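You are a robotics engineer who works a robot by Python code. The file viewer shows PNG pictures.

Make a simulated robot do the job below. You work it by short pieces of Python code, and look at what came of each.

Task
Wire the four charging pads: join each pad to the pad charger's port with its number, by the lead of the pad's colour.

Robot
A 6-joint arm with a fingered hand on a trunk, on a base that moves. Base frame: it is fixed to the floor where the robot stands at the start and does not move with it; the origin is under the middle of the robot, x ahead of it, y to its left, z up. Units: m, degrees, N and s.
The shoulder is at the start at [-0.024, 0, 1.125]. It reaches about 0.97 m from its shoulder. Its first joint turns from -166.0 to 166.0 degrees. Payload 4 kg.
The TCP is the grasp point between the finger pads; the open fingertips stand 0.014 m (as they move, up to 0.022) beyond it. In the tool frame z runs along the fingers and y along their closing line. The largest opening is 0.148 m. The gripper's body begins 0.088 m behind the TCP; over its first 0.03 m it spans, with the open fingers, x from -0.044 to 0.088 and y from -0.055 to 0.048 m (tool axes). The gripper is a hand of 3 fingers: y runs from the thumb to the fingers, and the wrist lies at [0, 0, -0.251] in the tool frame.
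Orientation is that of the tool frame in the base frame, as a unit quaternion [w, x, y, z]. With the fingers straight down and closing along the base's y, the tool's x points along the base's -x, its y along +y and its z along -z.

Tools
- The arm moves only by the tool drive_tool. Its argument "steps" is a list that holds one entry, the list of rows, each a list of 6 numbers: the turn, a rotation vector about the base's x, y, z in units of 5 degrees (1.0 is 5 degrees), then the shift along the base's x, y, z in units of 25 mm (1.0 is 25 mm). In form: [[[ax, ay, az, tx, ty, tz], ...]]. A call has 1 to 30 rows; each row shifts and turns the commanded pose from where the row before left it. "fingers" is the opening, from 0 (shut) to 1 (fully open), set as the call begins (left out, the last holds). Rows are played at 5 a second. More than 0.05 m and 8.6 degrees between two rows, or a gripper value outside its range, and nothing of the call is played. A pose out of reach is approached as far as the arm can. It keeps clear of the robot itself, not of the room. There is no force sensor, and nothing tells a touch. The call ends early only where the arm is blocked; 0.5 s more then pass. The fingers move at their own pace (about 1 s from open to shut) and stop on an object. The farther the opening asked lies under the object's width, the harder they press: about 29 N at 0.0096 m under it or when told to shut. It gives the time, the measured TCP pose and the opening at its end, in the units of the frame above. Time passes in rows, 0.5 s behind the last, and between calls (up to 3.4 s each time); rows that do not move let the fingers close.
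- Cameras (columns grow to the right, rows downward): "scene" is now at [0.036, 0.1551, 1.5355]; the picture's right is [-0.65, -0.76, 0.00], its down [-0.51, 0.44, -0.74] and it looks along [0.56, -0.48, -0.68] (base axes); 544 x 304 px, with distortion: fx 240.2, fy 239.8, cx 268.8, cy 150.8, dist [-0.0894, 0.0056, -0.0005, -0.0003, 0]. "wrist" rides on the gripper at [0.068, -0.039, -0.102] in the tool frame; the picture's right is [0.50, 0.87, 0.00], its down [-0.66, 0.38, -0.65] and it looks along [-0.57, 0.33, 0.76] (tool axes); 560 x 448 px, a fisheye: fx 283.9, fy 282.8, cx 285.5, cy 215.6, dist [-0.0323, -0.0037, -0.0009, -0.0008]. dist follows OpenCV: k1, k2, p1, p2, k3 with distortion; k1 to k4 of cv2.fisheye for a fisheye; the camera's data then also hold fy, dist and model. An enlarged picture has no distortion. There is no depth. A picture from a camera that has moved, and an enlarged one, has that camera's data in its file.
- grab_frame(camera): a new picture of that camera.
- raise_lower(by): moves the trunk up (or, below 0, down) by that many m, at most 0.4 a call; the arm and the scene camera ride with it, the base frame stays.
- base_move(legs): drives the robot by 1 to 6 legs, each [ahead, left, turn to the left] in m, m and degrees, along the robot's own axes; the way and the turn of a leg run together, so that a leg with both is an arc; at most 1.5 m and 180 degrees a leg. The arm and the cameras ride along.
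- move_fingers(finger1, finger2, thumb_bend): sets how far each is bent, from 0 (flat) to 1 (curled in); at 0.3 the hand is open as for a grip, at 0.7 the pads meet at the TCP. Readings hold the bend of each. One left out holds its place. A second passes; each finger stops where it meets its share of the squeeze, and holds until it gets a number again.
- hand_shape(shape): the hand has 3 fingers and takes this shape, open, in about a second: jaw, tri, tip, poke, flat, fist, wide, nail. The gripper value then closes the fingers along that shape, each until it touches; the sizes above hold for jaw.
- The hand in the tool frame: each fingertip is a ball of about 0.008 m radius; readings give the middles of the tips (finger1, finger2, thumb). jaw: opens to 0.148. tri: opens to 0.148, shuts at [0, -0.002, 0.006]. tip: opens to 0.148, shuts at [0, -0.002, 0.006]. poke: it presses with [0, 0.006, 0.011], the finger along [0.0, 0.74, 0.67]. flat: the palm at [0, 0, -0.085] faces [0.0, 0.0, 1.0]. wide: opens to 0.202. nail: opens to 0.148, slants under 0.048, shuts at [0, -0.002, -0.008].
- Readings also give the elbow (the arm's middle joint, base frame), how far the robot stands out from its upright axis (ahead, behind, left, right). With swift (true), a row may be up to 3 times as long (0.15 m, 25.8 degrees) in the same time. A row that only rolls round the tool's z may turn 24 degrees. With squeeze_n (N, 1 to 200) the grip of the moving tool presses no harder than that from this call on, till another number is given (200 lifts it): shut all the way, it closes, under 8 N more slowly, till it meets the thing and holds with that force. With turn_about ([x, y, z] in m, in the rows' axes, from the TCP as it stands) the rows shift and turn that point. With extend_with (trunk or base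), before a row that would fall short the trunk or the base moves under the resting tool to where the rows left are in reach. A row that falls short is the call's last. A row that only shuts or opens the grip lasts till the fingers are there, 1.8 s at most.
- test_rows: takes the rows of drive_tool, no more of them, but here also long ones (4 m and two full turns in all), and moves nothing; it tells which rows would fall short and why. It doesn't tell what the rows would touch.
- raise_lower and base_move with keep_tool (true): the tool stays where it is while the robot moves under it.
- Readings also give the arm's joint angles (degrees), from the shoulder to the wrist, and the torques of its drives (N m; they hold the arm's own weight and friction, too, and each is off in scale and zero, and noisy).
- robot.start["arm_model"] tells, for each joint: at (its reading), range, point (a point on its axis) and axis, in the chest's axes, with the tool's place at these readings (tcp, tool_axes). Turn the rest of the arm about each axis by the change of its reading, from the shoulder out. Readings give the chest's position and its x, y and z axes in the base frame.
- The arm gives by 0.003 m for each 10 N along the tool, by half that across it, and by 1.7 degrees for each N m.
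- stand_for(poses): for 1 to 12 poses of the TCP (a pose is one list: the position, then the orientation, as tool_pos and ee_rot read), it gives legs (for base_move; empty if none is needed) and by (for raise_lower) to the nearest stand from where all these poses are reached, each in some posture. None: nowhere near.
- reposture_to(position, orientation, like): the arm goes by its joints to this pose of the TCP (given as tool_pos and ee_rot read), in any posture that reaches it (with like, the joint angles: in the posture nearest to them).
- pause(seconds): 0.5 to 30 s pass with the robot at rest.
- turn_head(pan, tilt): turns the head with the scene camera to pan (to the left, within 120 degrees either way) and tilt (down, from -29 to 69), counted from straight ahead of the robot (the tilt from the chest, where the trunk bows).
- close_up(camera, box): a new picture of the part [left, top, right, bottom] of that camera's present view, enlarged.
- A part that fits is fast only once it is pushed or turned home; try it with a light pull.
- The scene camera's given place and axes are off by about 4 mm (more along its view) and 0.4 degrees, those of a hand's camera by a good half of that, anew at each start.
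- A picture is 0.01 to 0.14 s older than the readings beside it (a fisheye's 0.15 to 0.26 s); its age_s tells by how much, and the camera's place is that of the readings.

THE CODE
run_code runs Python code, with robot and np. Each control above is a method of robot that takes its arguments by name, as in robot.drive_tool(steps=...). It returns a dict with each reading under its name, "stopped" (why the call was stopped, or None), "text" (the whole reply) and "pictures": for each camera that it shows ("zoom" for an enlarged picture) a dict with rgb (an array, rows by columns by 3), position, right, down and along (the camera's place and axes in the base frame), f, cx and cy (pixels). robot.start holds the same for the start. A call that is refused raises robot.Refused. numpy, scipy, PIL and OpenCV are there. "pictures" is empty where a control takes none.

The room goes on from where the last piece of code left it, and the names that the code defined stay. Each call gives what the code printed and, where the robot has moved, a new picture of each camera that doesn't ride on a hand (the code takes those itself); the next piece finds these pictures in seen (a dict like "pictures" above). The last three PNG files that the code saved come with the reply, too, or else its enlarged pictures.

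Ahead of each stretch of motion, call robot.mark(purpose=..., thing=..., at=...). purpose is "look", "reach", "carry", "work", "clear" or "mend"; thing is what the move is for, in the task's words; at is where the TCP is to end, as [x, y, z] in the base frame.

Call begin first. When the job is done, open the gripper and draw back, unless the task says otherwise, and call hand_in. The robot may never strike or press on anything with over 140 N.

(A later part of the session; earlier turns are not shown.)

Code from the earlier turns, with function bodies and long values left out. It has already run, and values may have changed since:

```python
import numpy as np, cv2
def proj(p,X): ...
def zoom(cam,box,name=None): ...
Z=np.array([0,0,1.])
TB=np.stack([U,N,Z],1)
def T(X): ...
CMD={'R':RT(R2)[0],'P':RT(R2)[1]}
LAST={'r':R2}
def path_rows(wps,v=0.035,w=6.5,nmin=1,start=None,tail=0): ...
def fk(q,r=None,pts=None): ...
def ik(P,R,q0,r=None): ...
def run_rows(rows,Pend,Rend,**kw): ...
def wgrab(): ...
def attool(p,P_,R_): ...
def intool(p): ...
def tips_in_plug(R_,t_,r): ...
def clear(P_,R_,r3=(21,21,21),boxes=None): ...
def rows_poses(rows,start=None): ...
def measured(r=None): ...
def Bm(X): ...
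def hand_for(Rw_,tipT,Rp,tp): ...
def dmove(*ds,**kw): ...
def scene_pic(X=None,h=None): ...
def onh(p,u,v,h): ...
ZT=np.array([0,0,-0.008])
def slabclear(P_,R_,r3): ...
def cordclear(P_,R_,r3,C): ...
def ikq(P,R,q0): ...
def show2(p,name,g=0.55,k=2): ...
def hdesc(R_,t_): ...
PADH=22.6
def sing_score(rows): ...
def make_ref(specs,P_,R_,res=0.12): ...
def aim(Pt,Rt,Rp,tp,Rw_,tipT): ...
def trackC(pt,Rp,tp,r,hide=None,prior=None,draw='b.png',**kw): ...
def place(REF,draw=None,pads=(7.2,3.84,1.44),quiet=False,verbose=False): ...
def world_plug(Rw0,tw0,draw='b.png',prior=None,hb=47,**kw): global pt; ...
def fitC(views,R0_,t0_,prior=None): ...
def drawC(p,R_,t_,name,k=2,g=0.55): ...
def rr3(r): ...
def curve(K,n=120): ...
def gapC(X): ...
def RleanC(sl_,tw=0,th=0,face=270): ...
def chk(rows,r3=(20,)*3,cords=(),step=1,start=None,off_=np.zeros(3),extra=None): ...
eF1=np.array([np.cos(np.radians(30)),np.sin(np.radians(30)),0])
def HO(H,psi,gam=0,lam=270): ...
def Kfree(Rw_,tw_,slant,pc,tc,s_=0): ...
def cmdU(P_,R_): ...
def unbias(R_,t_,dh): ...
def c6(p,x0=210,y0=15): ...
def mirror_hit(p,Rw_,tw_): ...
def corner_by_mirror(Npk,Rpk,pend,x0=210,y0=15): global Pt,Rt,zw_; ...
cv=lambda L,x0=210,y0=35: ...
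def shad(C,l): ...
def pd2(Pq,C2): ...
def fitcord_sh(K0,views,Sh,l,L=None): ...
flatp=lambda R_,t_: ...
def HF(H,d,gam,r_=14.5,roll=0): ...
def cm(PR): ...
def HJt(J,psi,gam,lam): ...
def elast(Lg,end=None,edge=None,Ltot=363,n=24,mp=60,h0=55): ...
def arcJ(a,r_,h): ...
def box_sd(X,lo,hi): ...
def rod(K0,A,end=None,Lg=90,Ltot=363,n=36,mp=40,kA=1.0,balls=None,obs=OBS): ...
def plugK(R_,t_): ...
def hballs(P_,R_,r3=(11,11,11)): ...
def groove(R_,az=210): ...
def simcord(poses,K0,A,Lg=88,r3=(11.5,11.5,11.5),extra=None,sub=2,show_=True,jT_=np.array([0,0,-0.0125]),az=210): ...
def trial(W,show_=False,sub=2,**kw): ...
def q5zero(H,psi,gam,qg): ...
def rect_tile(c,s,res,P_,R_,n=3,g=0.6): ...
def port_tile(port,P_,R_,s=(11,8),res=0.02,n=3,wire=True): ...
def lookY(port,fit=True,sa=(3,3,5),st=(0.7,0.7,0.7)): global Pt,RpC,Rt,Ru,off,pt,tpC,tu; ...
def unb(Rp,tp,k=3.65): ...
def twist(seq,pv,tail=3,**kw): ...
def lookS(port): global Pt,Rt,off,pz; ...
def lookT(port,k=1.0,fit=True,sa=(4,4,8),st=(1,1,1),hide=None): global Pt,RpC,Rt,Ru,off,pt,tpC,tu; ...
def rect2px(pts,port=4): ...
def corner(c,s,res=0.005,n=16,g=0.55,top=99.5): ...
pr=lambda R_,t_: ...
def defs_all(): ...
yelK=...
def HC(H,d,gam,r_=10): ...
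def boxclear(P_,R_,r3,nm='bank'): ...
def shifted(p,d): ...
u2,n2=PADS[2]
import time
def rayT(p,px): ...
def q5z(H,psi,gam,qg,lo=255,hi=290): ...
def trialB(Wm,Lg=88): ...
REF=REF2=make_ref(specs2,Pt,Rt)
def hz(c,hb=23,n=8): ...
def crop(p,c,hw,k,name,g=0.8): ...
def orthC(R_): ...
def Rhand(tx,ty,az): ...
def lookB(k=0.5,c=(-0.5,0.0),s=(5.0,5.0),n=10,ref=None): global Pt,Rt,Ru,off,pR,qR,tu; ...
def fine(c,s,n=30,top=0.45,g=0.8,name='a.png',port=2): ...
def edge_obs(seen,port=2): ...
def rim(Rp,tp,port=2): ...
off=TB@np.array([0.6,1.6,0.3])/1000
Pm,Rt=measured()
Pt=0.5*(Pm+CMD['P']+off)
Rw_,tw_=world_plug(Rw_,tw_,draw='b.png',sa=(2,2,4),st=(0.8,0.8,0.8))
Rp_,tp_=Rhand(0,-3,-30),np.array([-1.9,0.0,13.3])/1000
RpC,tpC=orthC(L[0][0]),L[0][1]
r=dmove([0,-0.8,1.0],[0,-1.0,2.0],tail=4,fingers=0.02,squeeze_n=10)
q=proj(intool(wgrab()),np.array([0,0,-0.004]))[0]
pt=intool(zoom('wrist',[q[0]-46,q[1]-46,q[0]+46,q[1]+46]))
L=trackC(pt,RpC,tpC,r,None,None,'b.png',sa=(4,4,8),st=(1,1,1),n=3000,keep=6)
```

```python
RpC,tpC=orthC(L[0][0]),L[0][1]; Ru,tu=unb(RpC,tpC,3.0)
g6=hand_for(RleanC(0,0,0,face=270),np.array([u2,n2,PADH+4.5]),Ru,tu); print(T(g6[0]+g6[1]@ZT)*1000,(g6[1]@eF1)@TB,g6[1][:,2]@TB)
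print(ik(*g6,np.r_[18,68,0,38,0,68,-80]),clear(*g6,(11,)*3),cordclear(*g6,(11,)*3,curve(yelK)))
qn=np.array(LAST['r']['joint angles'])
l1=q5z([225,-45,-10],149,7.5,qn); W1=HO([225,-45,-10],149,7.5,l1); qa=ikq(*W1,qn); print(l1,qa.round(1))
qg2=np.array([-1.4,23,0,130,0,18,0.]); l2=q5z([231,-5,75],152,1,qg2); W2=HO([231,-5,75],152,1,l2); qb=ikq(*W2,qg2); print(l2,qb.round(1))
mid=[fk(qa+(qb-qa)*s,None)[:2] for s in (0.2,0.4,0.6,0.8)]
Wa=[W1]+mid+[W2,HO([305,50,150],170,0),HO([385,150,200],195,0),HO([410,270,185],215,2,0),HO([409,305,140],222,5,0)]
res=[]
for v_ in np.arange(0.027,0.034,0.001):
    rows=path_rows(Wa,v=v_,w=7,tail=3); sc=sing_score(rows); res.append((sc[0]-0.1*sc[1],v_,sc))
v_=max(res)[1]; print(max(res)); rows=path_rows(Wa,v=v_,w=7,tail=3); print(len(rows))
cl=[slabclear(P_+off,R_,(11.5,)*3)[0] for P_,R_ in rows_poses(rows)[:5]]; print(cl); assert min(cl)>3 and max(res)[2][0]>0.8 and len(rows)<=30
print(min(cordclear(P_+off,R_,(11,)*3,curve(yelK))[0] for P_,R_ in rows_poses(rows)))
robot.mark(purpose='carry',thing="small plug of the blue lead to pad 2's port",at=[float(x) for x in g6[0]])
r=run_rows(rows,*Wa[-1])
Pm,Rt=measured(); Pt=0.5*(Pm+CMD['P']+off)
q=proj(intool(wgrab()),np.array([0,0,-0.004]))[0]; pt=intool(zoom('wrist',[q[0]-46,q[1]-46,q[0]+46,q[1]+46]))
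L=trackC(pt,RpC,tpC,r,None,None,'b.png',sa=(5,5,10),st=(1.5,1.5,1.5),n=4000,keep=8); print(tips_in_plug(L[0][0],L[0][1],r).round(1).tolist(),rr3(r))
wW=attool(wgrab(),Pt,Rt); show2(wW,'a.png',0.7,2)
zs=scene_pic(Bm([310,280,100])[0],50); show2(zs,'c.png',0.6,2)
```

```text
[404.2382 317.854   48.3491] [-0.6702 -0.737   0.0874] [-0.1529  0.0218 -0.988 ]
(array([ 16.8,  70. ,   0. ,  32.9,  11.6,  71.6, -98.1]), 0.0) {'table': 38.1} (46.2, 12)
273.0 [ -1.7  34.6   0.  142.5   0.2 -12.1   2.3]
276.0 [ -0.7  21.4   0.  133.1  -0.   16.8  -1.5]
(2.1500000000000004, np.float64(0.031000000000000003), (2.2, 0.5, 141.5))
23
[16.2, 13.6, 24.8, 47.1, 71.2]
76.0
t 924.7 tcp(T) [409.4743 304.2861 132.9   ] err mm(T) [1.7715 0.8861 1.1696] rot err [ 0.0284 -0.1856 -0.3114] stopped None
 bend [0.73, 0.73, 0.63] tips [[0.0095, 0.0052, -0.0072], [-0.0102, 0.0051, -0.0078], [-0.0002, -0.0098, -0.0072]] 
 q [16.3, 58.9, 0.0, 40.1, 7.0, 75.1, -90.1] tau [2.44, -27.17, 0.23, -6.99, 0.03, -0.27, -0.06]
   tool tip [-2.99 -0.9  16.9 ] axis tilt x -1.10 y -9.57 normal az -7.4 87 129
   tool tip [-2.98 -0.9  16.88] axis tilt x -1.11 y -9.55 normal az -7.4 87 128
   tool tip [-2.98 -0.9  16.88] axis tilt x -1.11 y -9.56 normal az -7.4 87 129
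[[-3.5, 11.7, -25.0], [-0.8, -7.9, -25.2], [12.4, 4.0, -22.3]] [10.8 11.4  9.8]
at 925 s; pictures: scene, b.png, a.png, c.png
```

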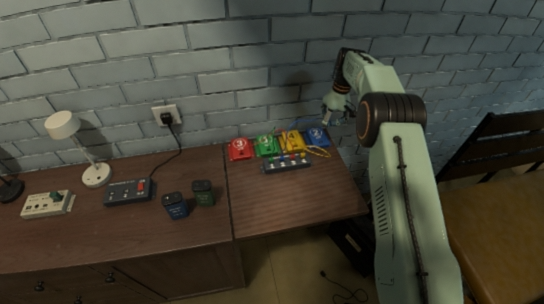

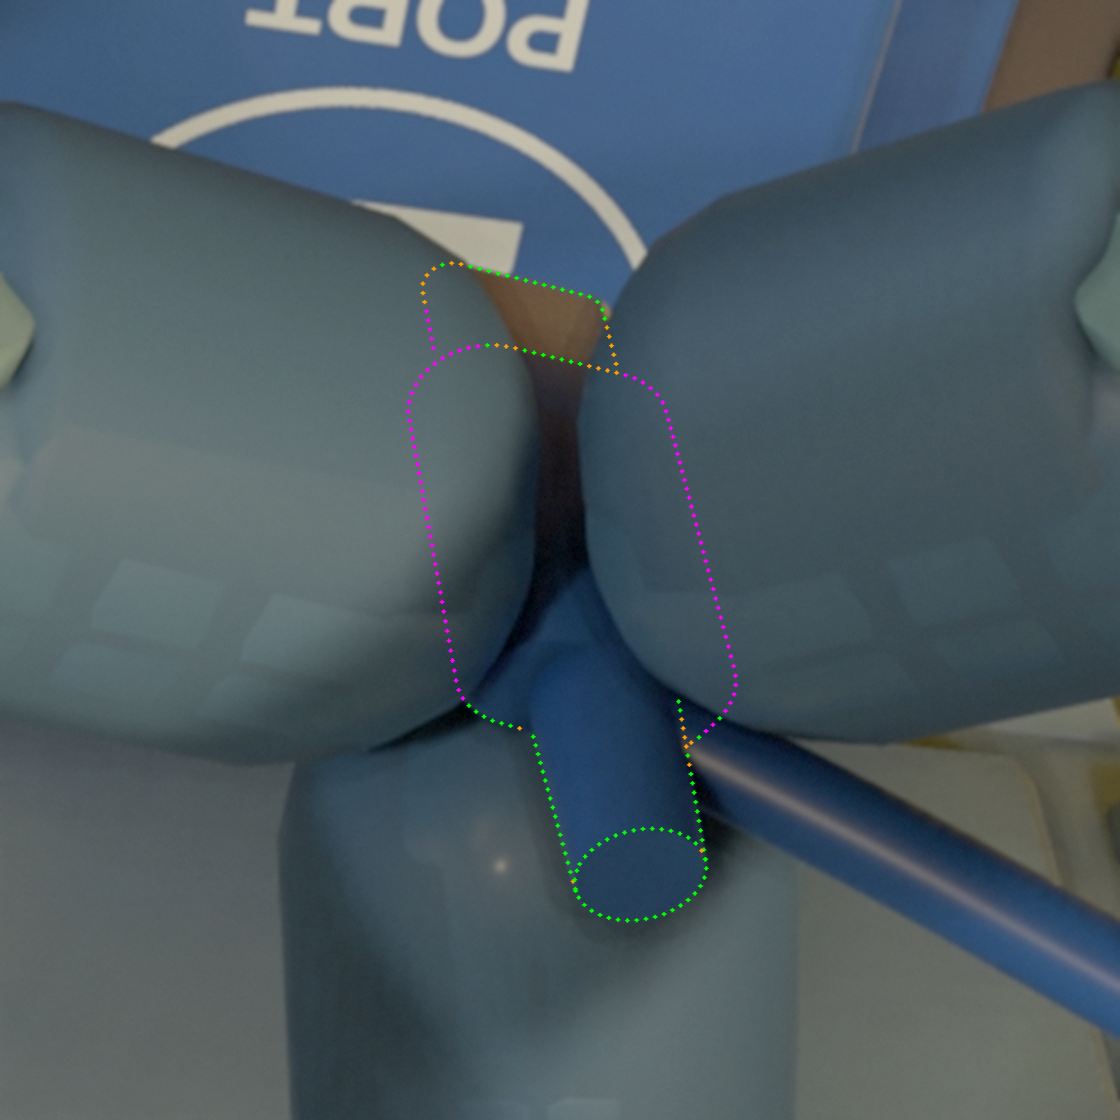

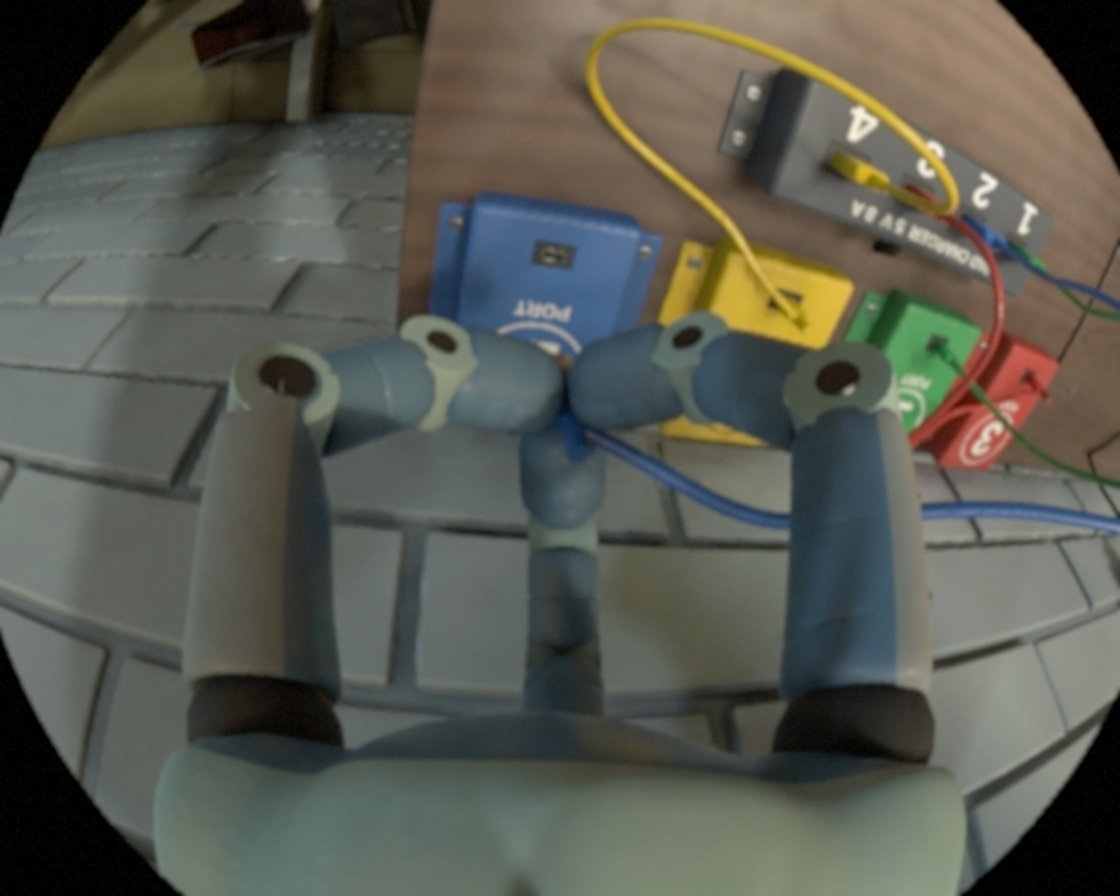

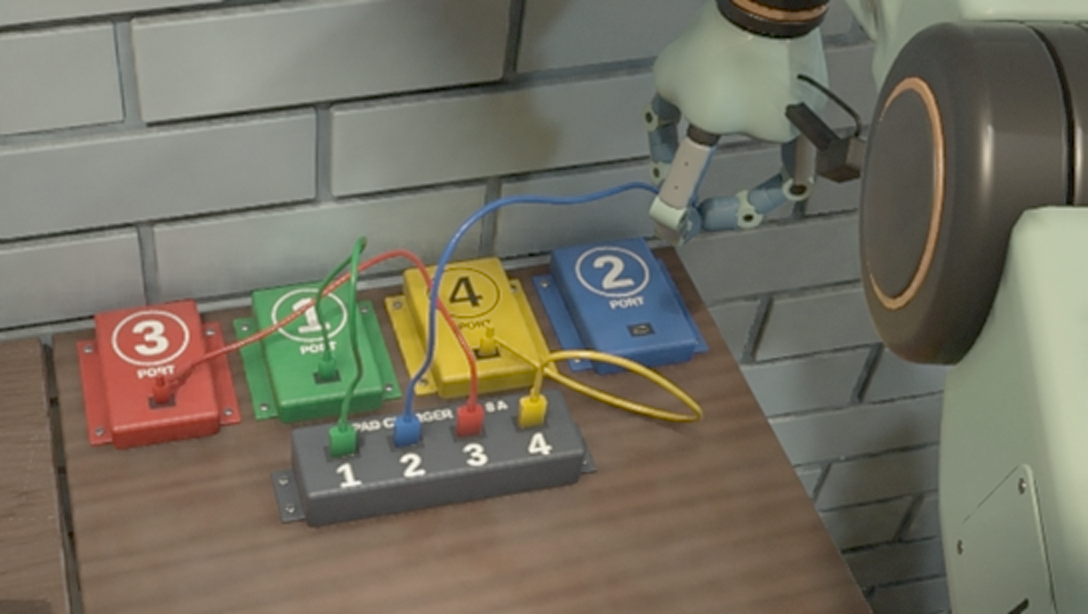

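```python
print(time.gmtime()[3:5])
RpC,tpC=orthC(L[0][0]),L[0][1]
wf=intool(wgrab()); qR=proj(wf,tpC-RpC[:,2]*0.027)[0]; qT=proj(wf,tpC-RpC[:,2]*0.004)[0]; print(qR,qT)
pR=hz(qR,n=12); pT=hz(qT,n=12)
cR=(proj(pR,tpC-RpC[:,2]*0.028)[0]*2); cT=(proj(pT,tpC-RpC[:,2]*0.003)[0]*2+[20,-20]); print(cR,cT)
mR=crop(pR,cR,110,5,'a.png',0.6); mT=crop(pT,cT,66,8,'c.png',0.6)
```

```text
(13, 57)
[287.2434 216.4466] [279.986  183.8614]
[564.5606 584.0335] [575.963  524.9469]
at 925 s; pictures: a.png, c.png
```

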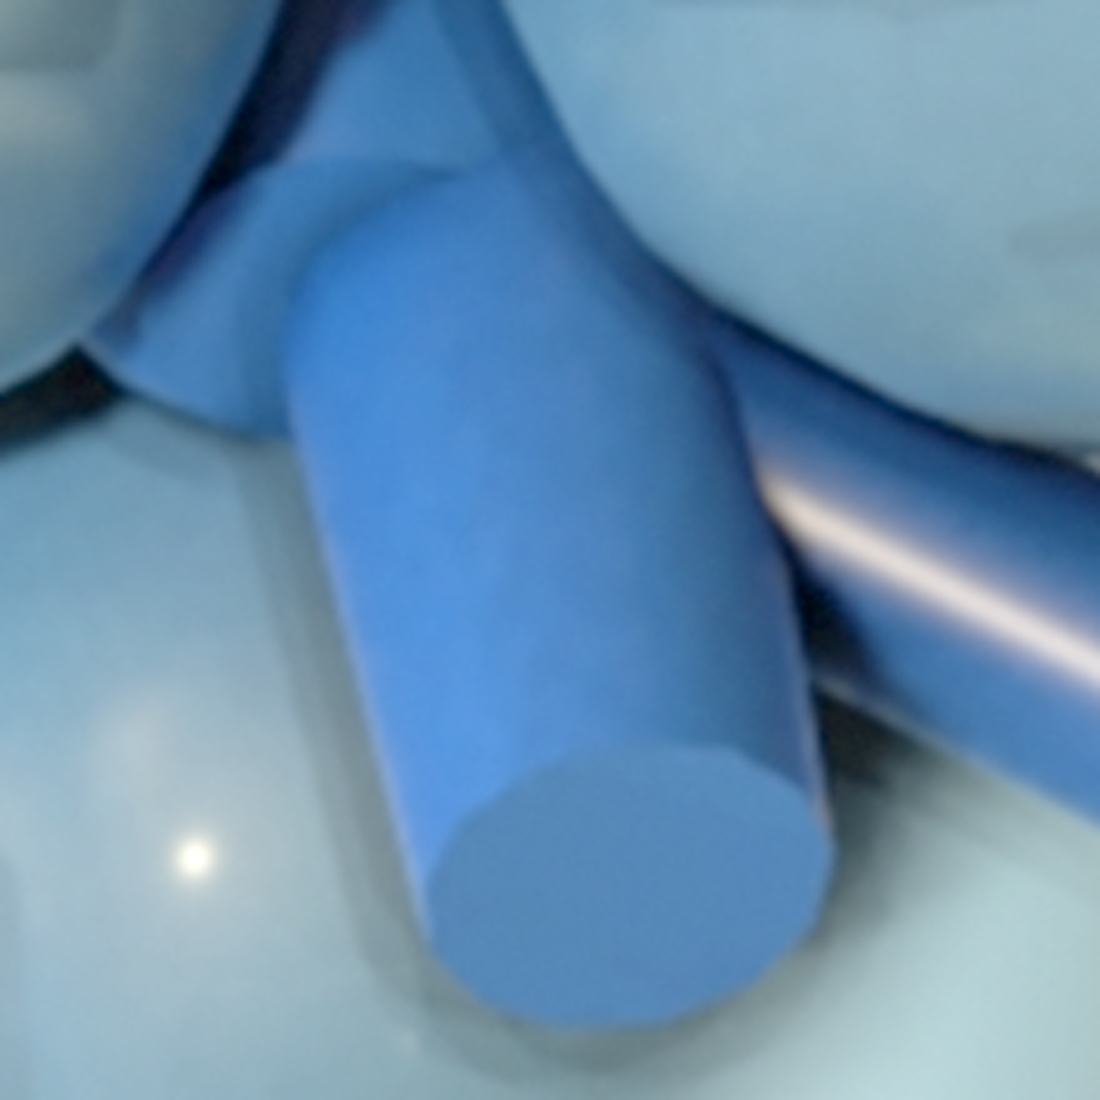

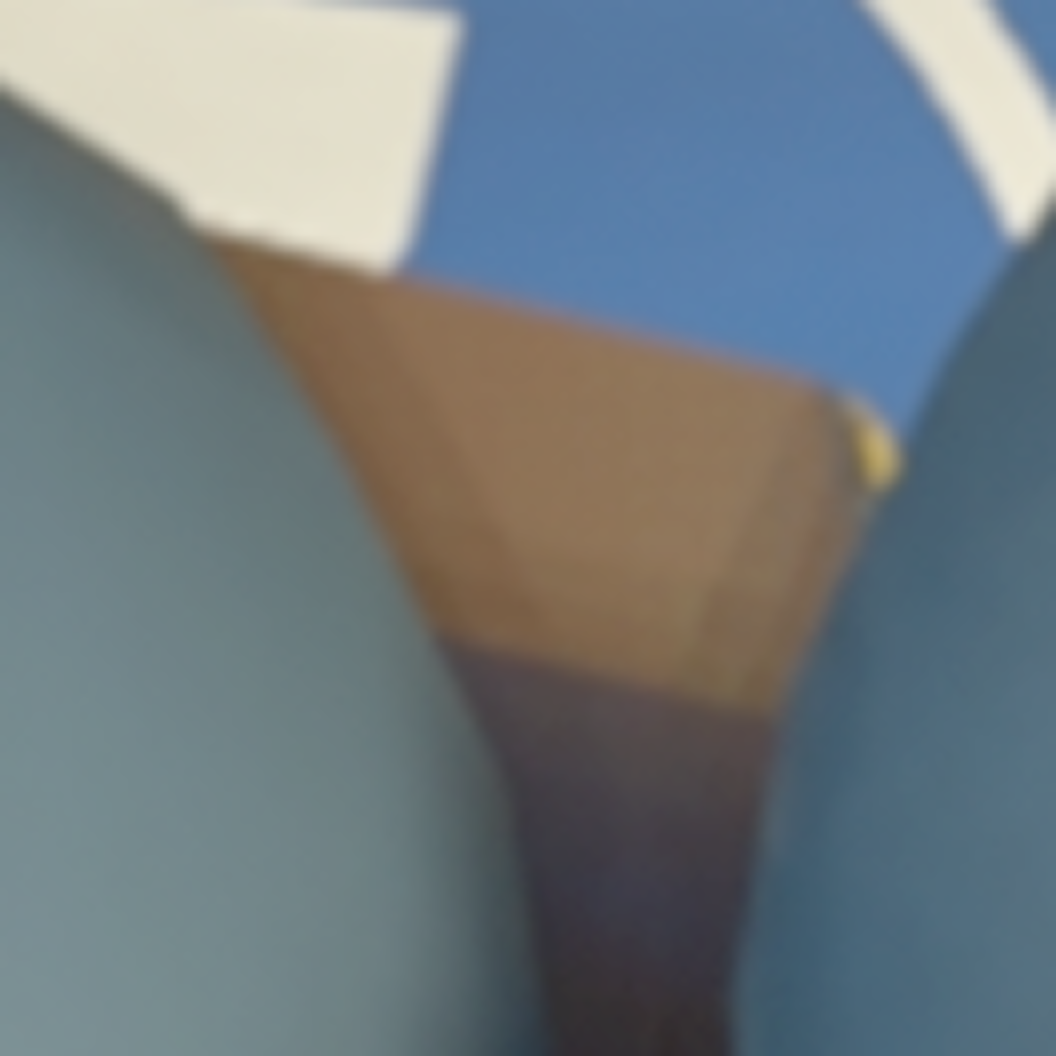

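```python
obR={'end':mR([(427,935),(436,865),(482,803),(560,760),(648,743),(738,752),(805,793),(835,855),(820,920),(765,978),(690,1018),(595,1034),(510,1020),(452,985)]),
 'rel':mR([(292,420),(355,660),(415,885),(752,450),(800,640),(828,810)]),
 'rear':mR([(135,335),(190,260),(260,185),(330,158),(430,168)]),
 'body':mR([(85,350),(150,402),(225,432),(280,438)])}
obT={'shell':mT([(215,232),(390,277),(600,328),(810,380),(865,402),(897,445)]),'body':mT([(455,640),(600,676),(765,714)])}
for nm,o in (('all',obR),('norear',{k:v for k,v in obR.items() if k!='rear'})):
    R1,t1,s=fitC([(pR,o,1.0),(pT,obT,0.7)],RpC,tpC); print(nm,hdesc(R1,t1),s.sd.round(2),round(s.cost,1)); print(s.fun.round(1))
    if nm=='all': Rf_,tf_=R1,t1
for k in (0,1,2,3):
    Ru,tu=unb(R1,t1,k); X=tips_in_plug(Ru,tu,r); print(k,(tu*1000).round(2),X.round(1).tolist(),gapC(X))
drawC(pR,R1,t1,'b.png',g=0.7)
Rsub=dict(REF2); Rsub['p']=[p for p in REF2['p']]
Pt,Rt=place(Rsub,'a.png')
```

```text
all tool tip [-2.35 -0.86 15.87] axis tilt x -1.42 y -8.66 normal az -8.4 [0.2  0.12 0.35 0.17 0.18 0.53] 18.4
[-0.5 -0.8 -0.3 -0.2 -0.2  0.2 -0.2 -0.  -0.2 -0.5 -0.   0.1  0.2  0.4
 -0.6 -0.6 -0.8 -3.9 -0.3 -0.1  3.1 -2.7  2.2  4.7  4.9  0.3  0.3  1.1
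 -0.3  0.3 -0.1 -0.  -0.1  0.3  0.1 -0.1 -0.4 -0.2]
norear tool tip [-2.5  -0.77 16.14] axis tilt x -1.28 y -8.77 normal az -8.5 [0.2  0.12 0.35 0.17 0.18 0.55] 4.7
[-0.3 -0.6  0.   0.1  0.1  0.5  0.1  0.1 -0.2 -0.4  0.   0.2  0.3  0.5
 -0.4 -0.4 -0.6 -3.8 -0.2  0.   0.4  0.3  1.  -0.4  0.4 -0.1 -0.1 -0.3
  0.2  0.1  0.3 -0.1  0. ]
0 [-2.5  -0.77 16.14] [[-4.0, 11.0, -24.2], [-0.9, -8.5, -24.4], [12.1, 3.6, -21.7]] [ 0.  -2.6 -0.8]
1 [-2.   -1.04 15.32] [[-4.3, 10.5, -23.5], [-1.2, -9.0, -23.6], [11.8, 3.1, -21.0]] [-0.4 -2.1 -1.2]
2 [-1.5  -1.31 14.5 ] [[-4.6, 9.9, -22.7], [-1.6, -9.5, -22.8], [11.4, 2.6, -20.2]] [-0.9 -1.5 -1.7]
3 [-1.   -1.58 13.68] [[-5.0, 9.4, -21.9], [-1.9, -10.1, -22.0], [11.1, 2.0, -19.4]] [-1.3 -1.  -2.1]
place: true-read [-0.59  0.51 -1.96] true-cmd [ 1.18  1.4  -0.79] rot [-0.08 -0.15  0.15] sd [0.3  0.46 0.66]
    [('port', 0.93, [0.02, -0.0]), ('scr2', 0.85, [-0.18, 0.04]), ('scrR', 0.87, [-0.01, 0.0])]
at 925 s; pictures: b.png, a.png
```

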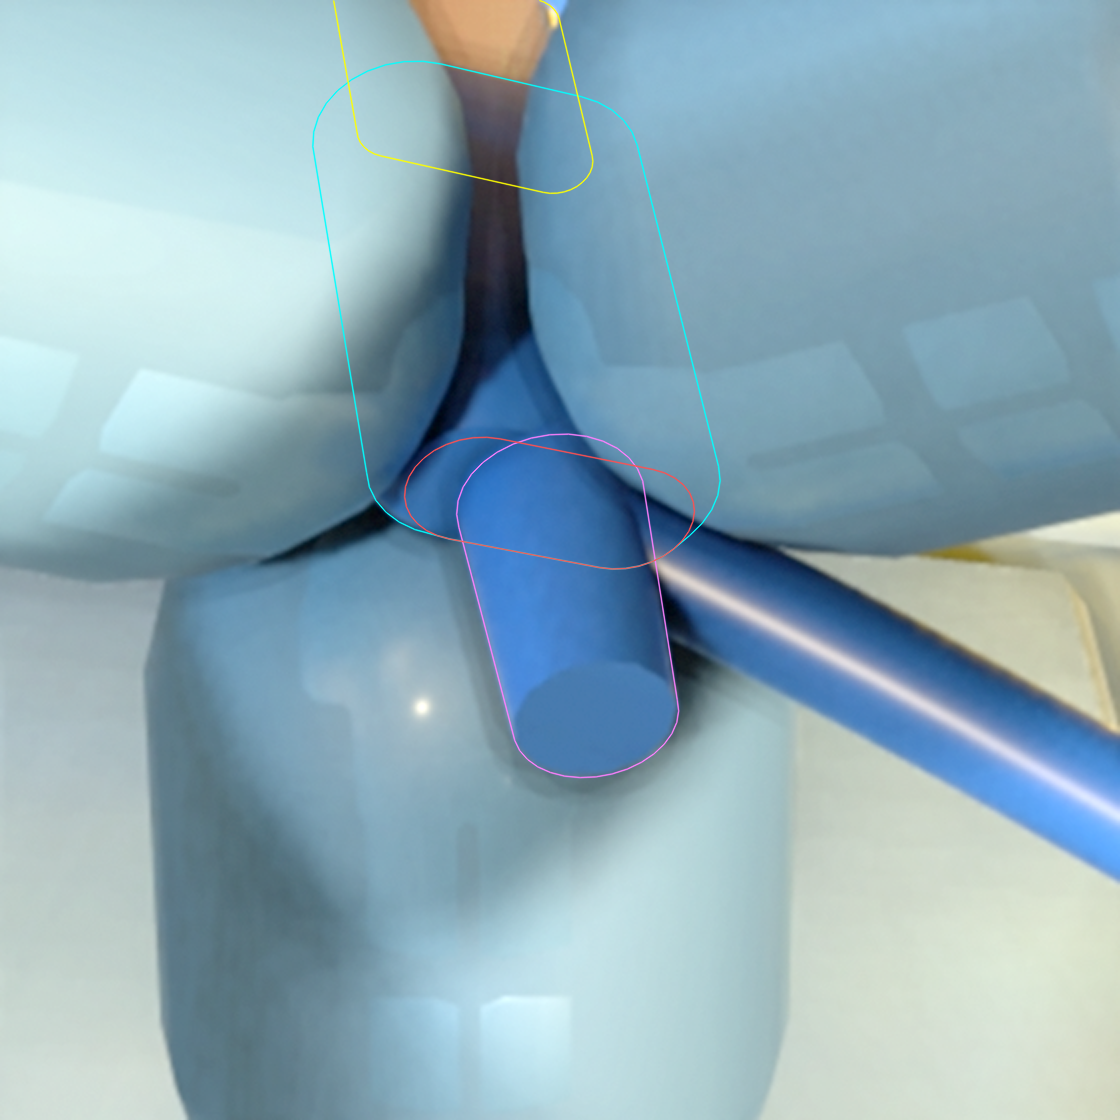

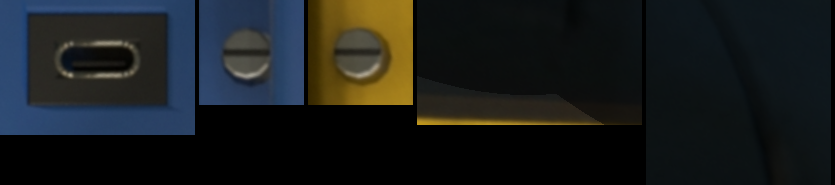

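```python
wW=attool(wgrab(),Pt,Rt)
cs=[T(onh(wW,x/2,y/2,3.7))*1000 for x,y in ((457,223),(754,93),(739,137))]; print(np.round(cs,1))
specs=[('s2R',(cs[0][0],cs[0][1],3.7),(4.8,4.8)),('c1',(cs[1][0],cs[1][1],3.7),(4.2,4.2)),('c2',(cs[2][0],cs[2][1],3.7),(4.2,4.2)),('t8',(303,263,34),(9.6,5.4))]
Rn=make_ref(specs,Pt,Rt); print([p['nm'] for p in Rn['p']])
REF=REF2b=dict(REF2); REF['p']=[p for p in REF2['p'] if p['nm'] in ('port','scrR','txt')]+Rn['p']
off=Pt-CMD['P']
RpC,tpC=R1,t1; Ru,tu=unb(RpC,tpC,2.2)
g=aim(Pt,Rt,Ru,tu,RleanC(6,0,0,face=270),np.array([u2+0.5,n2-0.3,PADH+4.6]))
print((g[1]@eF1)@TB,(g[1][:,2]@TB).round(3))
rows=path_rows([(g[0]+TB@np.array([0.001,-0.002,0.03]),g[1]),g],v=0.016,w=4,tail=3); chk(rows,(11,)*3,[yelK],off_=off,step=3)
r=run_rows(rows,*g); TAU0=r['joint torques']
lookB(k=2.2,c=(-0.5,0.5),s=(6,6)); pT=hz(qT,n=4); drawC(pT,RpC,tpC,'c.png',g=0.7); print(rim(Ru,tu))
```

```text
[[444.3 317.6   3.7]
 [336.4 233.7   3.7]
 [336.8 254.9   3.7]]
['s2R', 'c1', 'c2', 't8']
[-0.6201 -0.7838  0.0351] [-0.056 -0.    -0.998]
[409. 306. 133.] {'table': 124.0} [(72.8, 5)] [ 16.  59.   0.  41.   7.  74. -91.] 
[406. 313.  94.] {'table': 85.2} [(54.3, 12)] [ 15.  63.   0.  39.   6.  72. -96.] 
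[403. 317.  55.] {'table': 45.9} [(44.3, 12)] [ 15.  67.   0.  36.   5.  70. -98.] 
[403. 317.  50.] {'table': 40.4} [(43.9, 12)] [ 15.  68.   0.  36.   5.  70. -98.] 
rows 11 bad 0
t 927.0 tcp(T) [402.196  316.8051  41.4   ] err mm(T) [ 0.5171  0.8395 -0.9904] rot err [ 0.2312 -0.3453 -0.5172] stopped None
 bend [0.73, 0.73, 0.63] tips [[0.0095, 0.0052, -0.0072], [-0.0102, 0.0051, -0.0078], [-0.0002, -0.0098, -0.0072]] 
 q [14.6, 68.1, 0.0, 35.9, 5.1, 69.2, -97.7] tau [2.47, -28.02, 0.4, -6.49, -0.01, -0.23, -0.1]
place: true-read [0.69 0.53 0.81] true-cmd [ 1.21  1.37 -0.18] rot [ 0.15 -0.14  0.2 ] sd [0.08 0.16 0.2 ]
    [('port', 0.72, [0.02, -0.01]), ('s2R', 0.94, [-0.02, 0.2]), ('c1', 0.92, [-0.01, -0.02]), ('c2', 0.92, [-0.1, -0.0]), ('t8', 0.54, [0.05, 0.05])]
[10.8 11.4  9.8] force [0. 0. 0.] rigid tip-port [ 0.57 -0.24  5.23] ] axis [ 0.107  0.006 -0.994] (yaw 3.3) top [-0.003 -1.    -0.006]
cam [ 31.4 -74.3 119.9]
front edge mid [ 0.57 -1.43  5.22] seen at [-0.84  1.89]
centre [ 0.57 -0.24  5.23] low [-3.47 -0.22  4.79] u[-3.47 4.60] n[-1.44 0.97]
at 927 s; pictures: scene, a.png, b.png, c.png
```

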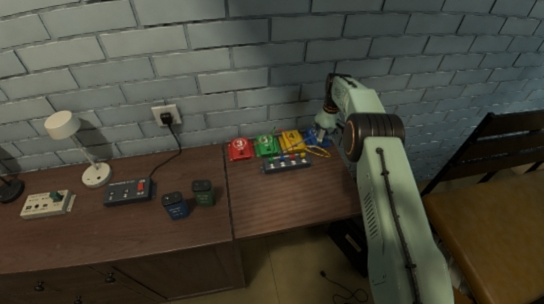

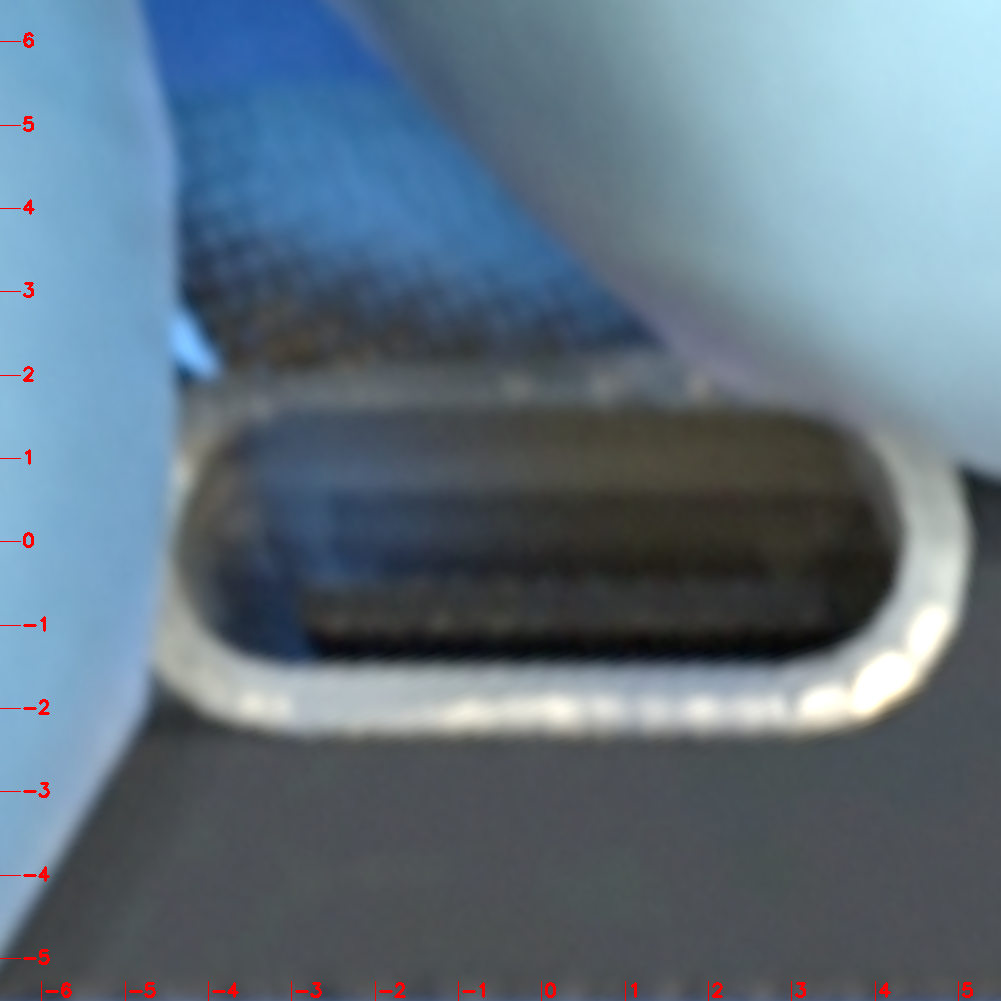

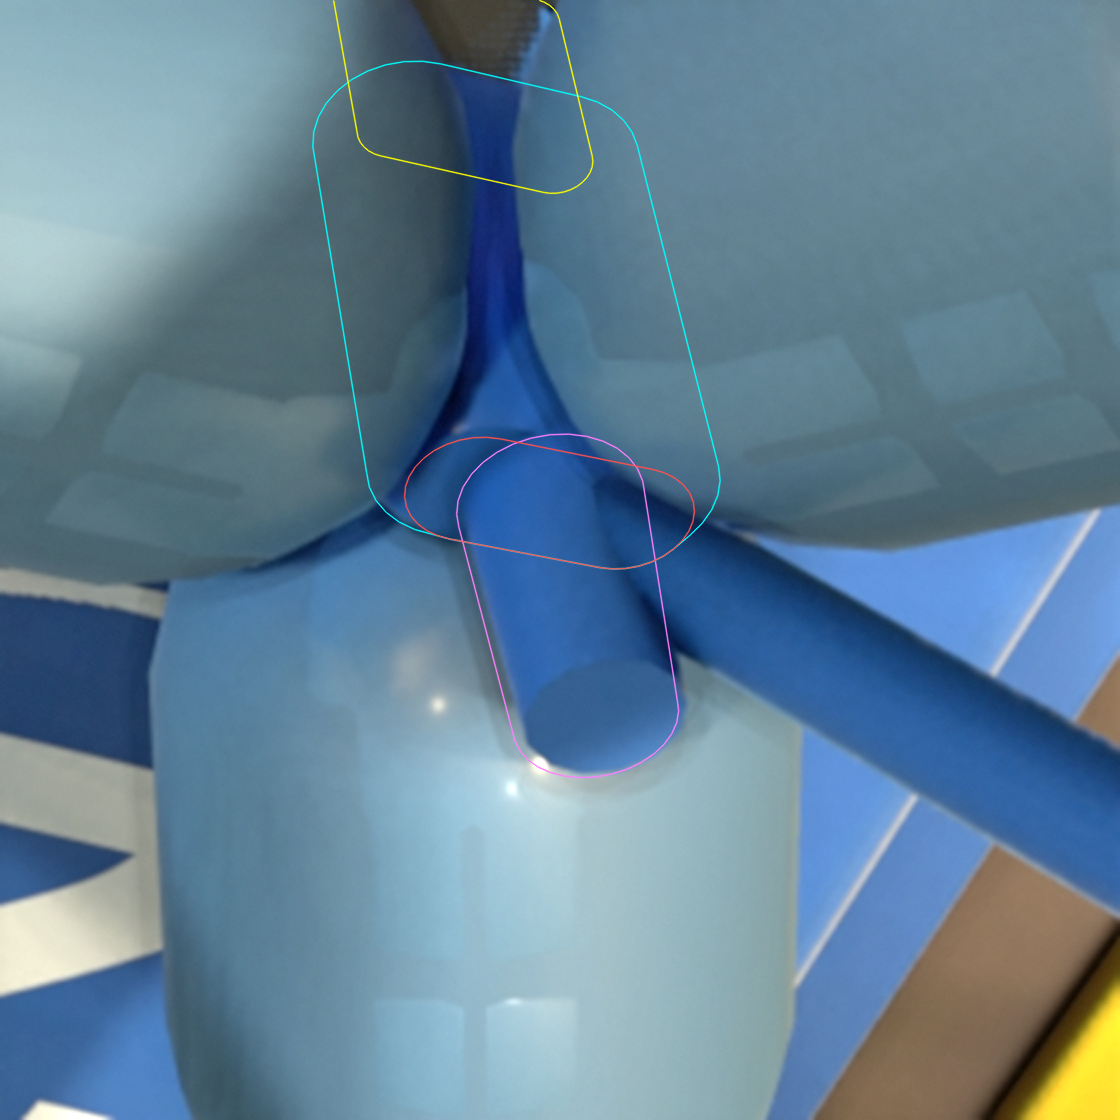

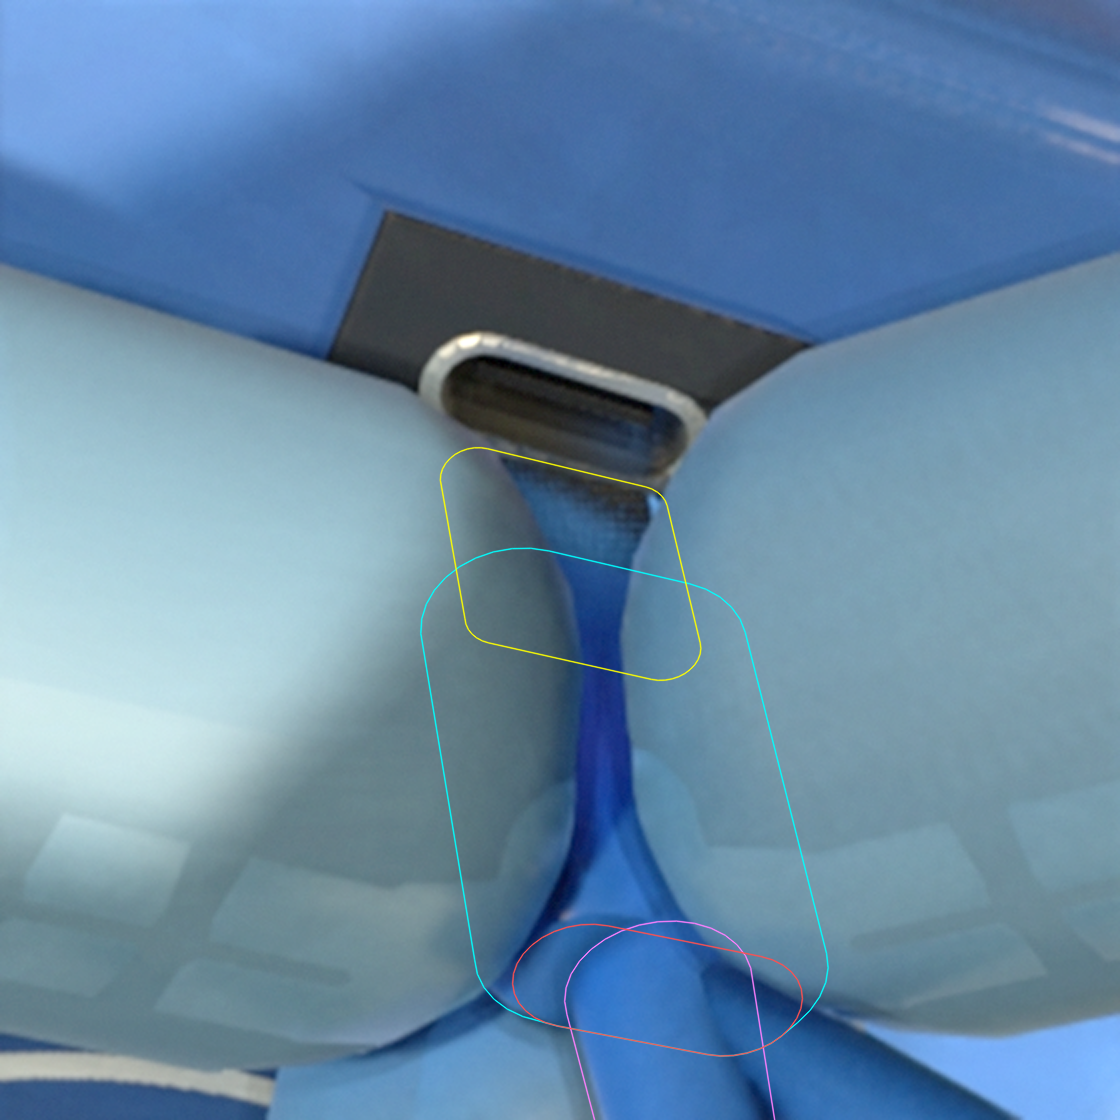

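```python
robot.mark(purpose='work',thing="small plug of the blue lead into pad 2's port",at=[float(x) for x in CMD['P']-Z*0.013])
r=dmove([-0.4,0.1,-1.9],[-0.1,0.05,-1.6],[0,0,-0.7],tail=3)
lookB(k=2.2,c=(-0.5,0.0),s=(5,4),n=12); print(rim(Ru,tu))
```

```text
t 928.3 tcp(T) [401.0351 317.1822  38.7   ] err mm(T) [-0.1438  1.0665  0.5096] rot err [ 0.1379 -0.5844 -0.3772] stopped None
 bend [0.73, 0.73, 0.63] tips [[0.0095, 0.0052, -0.0072], [-0.0102, 0.0051, -0.0078], [-0.0002, -0.0098, -0.0072]] 
 q [14.5, 68.4, 0.0, 35.9, 5.1, 68.9, -97.7] tau [2.53, -27.36, 0.11, -6.74, 0.04, -0.28, -0.13]
place: true-read [ 1.    0.51 -0.06] true-cmd [0.86 1.58 0.45] rot [-0.01  0.    0.03] sd [0.09 0.17 0.21]
    [('port', 0.62, [0.01, -0.01]), ('s2R', 0.93, [0.03, 0.06]), ('c1', 0.92, [-0.05, 0.0]), ('c2', 0.91, [-0.01, 0.01])]
[10.8 11.4  9.8] force [0.3 0.1 0.1] rigid tip-port [-0.26  0.06  1.65] ] axis [ 0.109  0.002 -0.994] (yaw 0.8) top [-0.003 -1.    -0.002]
cam [ 30.3 -73.5 116.7]
front edge mid [-0.26 -1.13  1.64] seen at [-0.7 -0.1]
centre [-0.26  0.06  1.65] low [-4.29  0.07  1.2 ] u[-4.29 3.78] n[-1.15 1.26]
at 928 s; pictures: scene, a.png, b.png
```

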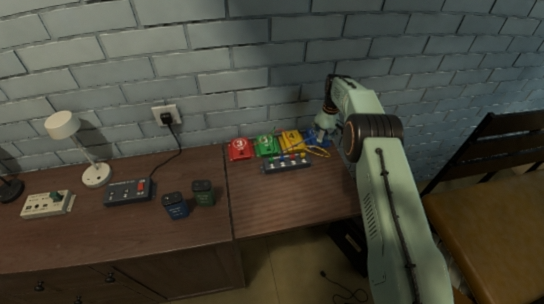

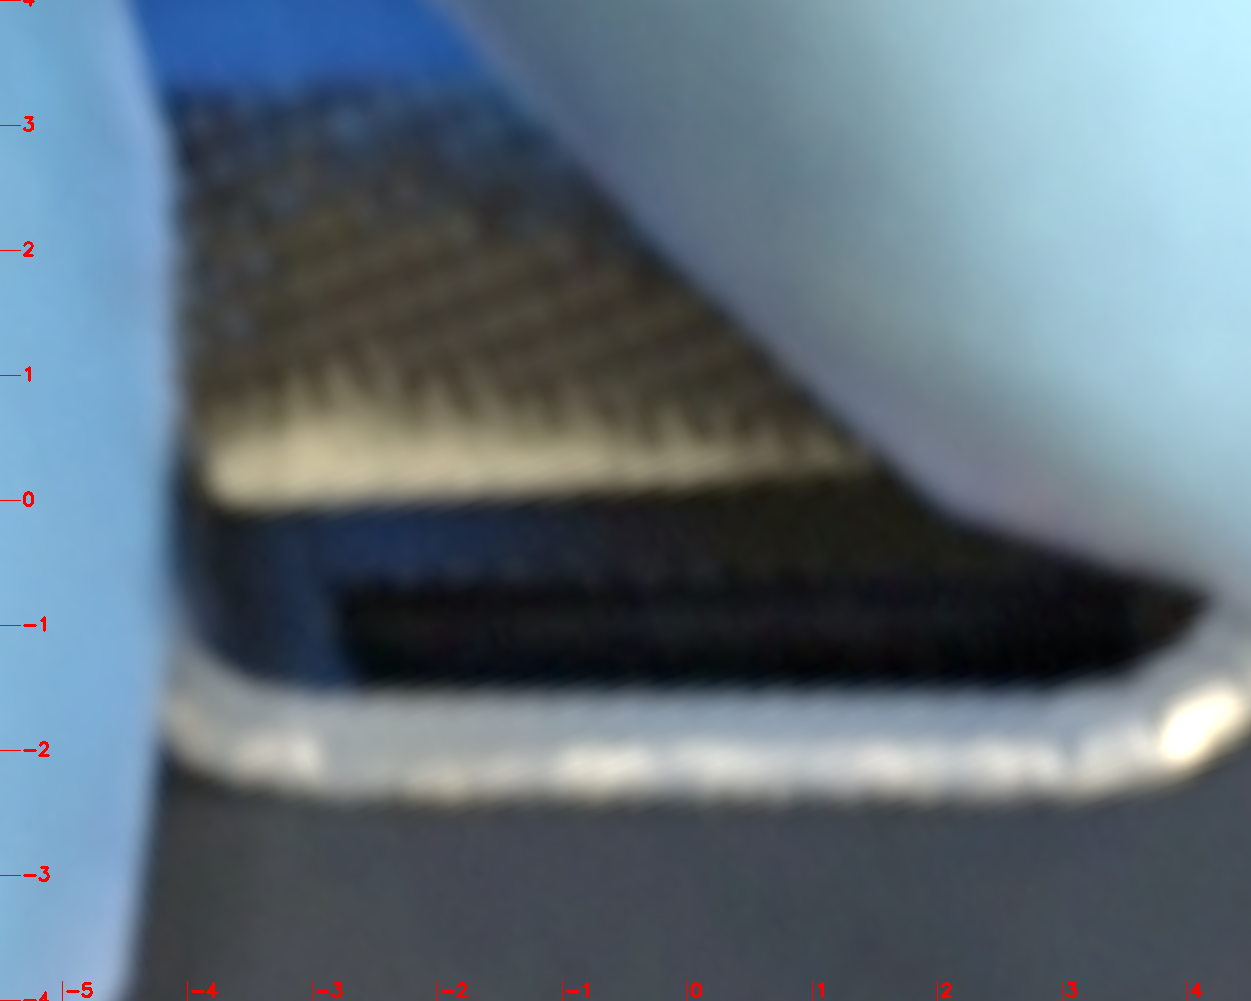

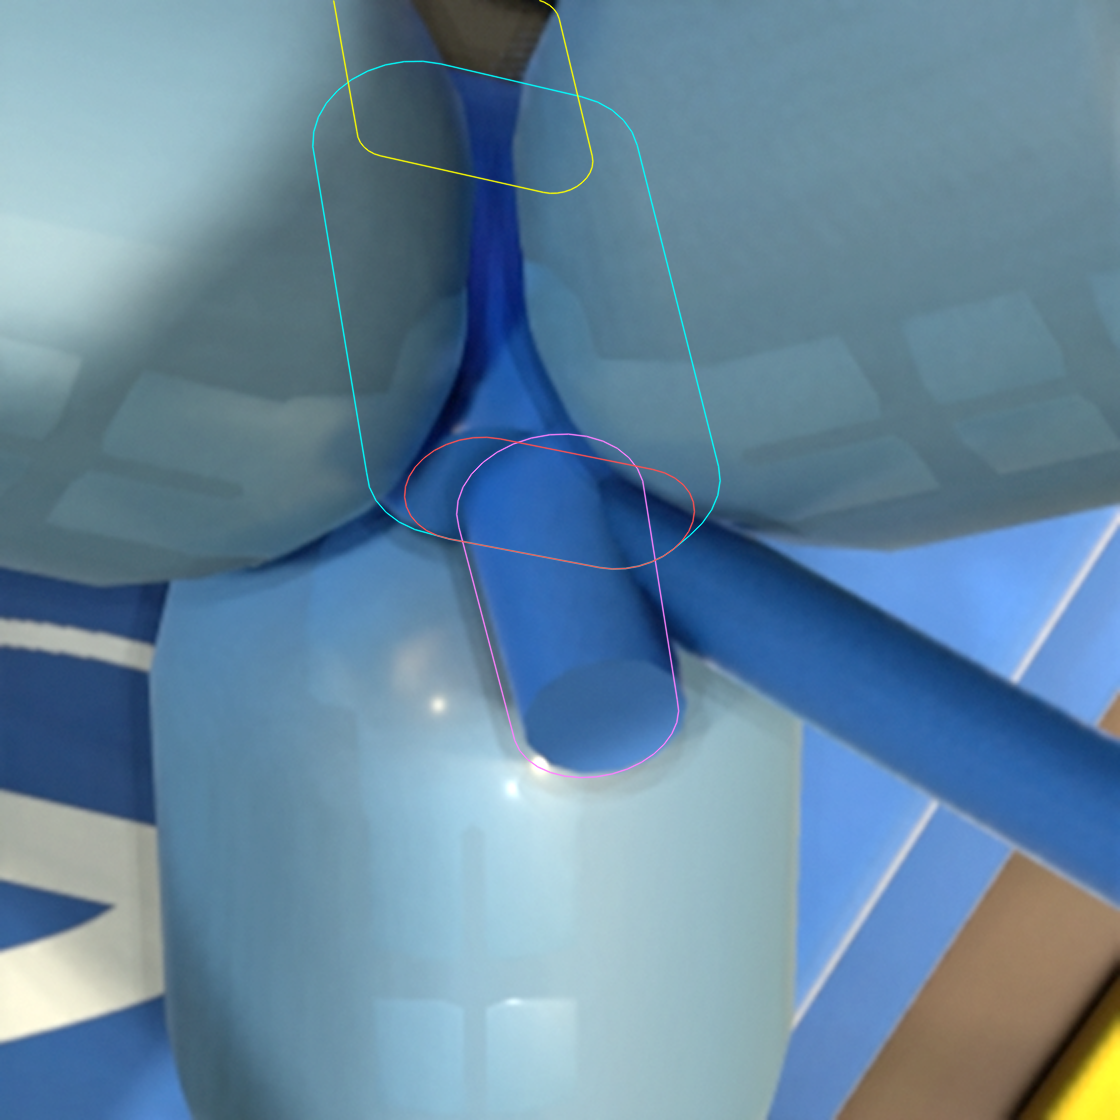

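```python
r=dmove([0.45,-0.52,-0.2],[0,0,-0.4],tail=3)
lookB(k=1.9,c=(-0.5,0.0),s=(5,4),n=12); print(rim(Ru,tu))
```

```text
t 929.4 tcp(T) [403.184 318.362  37.6  ] err mm(T) [1.5551 2.7664 0.0096] rot err [ 0.1379 -0.5844 -0.3772] stopped None
 bend [0.73, 0.73, 0.63] tips [[0.0095, 0.0052, -0.0072], [-0.0102, 0.0051, -0.0078], [-0.0002, -0.0098, -0.0072]] 
 q [14.6, 68.5, 0.0, 35.8, 5.1, 68.9, -97.8] tau [1.87, -27.18, 0.05, -6.87, 0.0, -0.21, -0.05]
place: true-read [ 0.07 -0.91  0.17] true-cmd [1.62 1.86 0.18] rot [-0.04  0.    0.04] sd [0.13 0.17 0.21]
    [('port', 0.55, [0.03, -0.02]), ('s2R', 0.93, [0.05, 0.13]), ('c1', 0.91, [-0.04, -0.01]), ('c2', 0.9, [-0.05, 0.03])]
[10.8 11.4  9.8] force [ 0.   0.5 -0.1] rigid tip-port [ 0.89 -0.03  0.53] ] axis [ 0.109  0.001 -0.994] (yaw 0.6) top [-0.003 -1.    -0.002]
cam [ 31.5 -73.7 115.9]
front edge mid [ 0.88 -1.22  0.53] seen at [ 0.74 -0.88]
centre [ 0.89 -0.03  0.53] low [-3.14 -0.01  0.09] u[-3.14 4.92] n[-1.23 1.17]
at 929 s; pictures: scene, a.png, b.png
```

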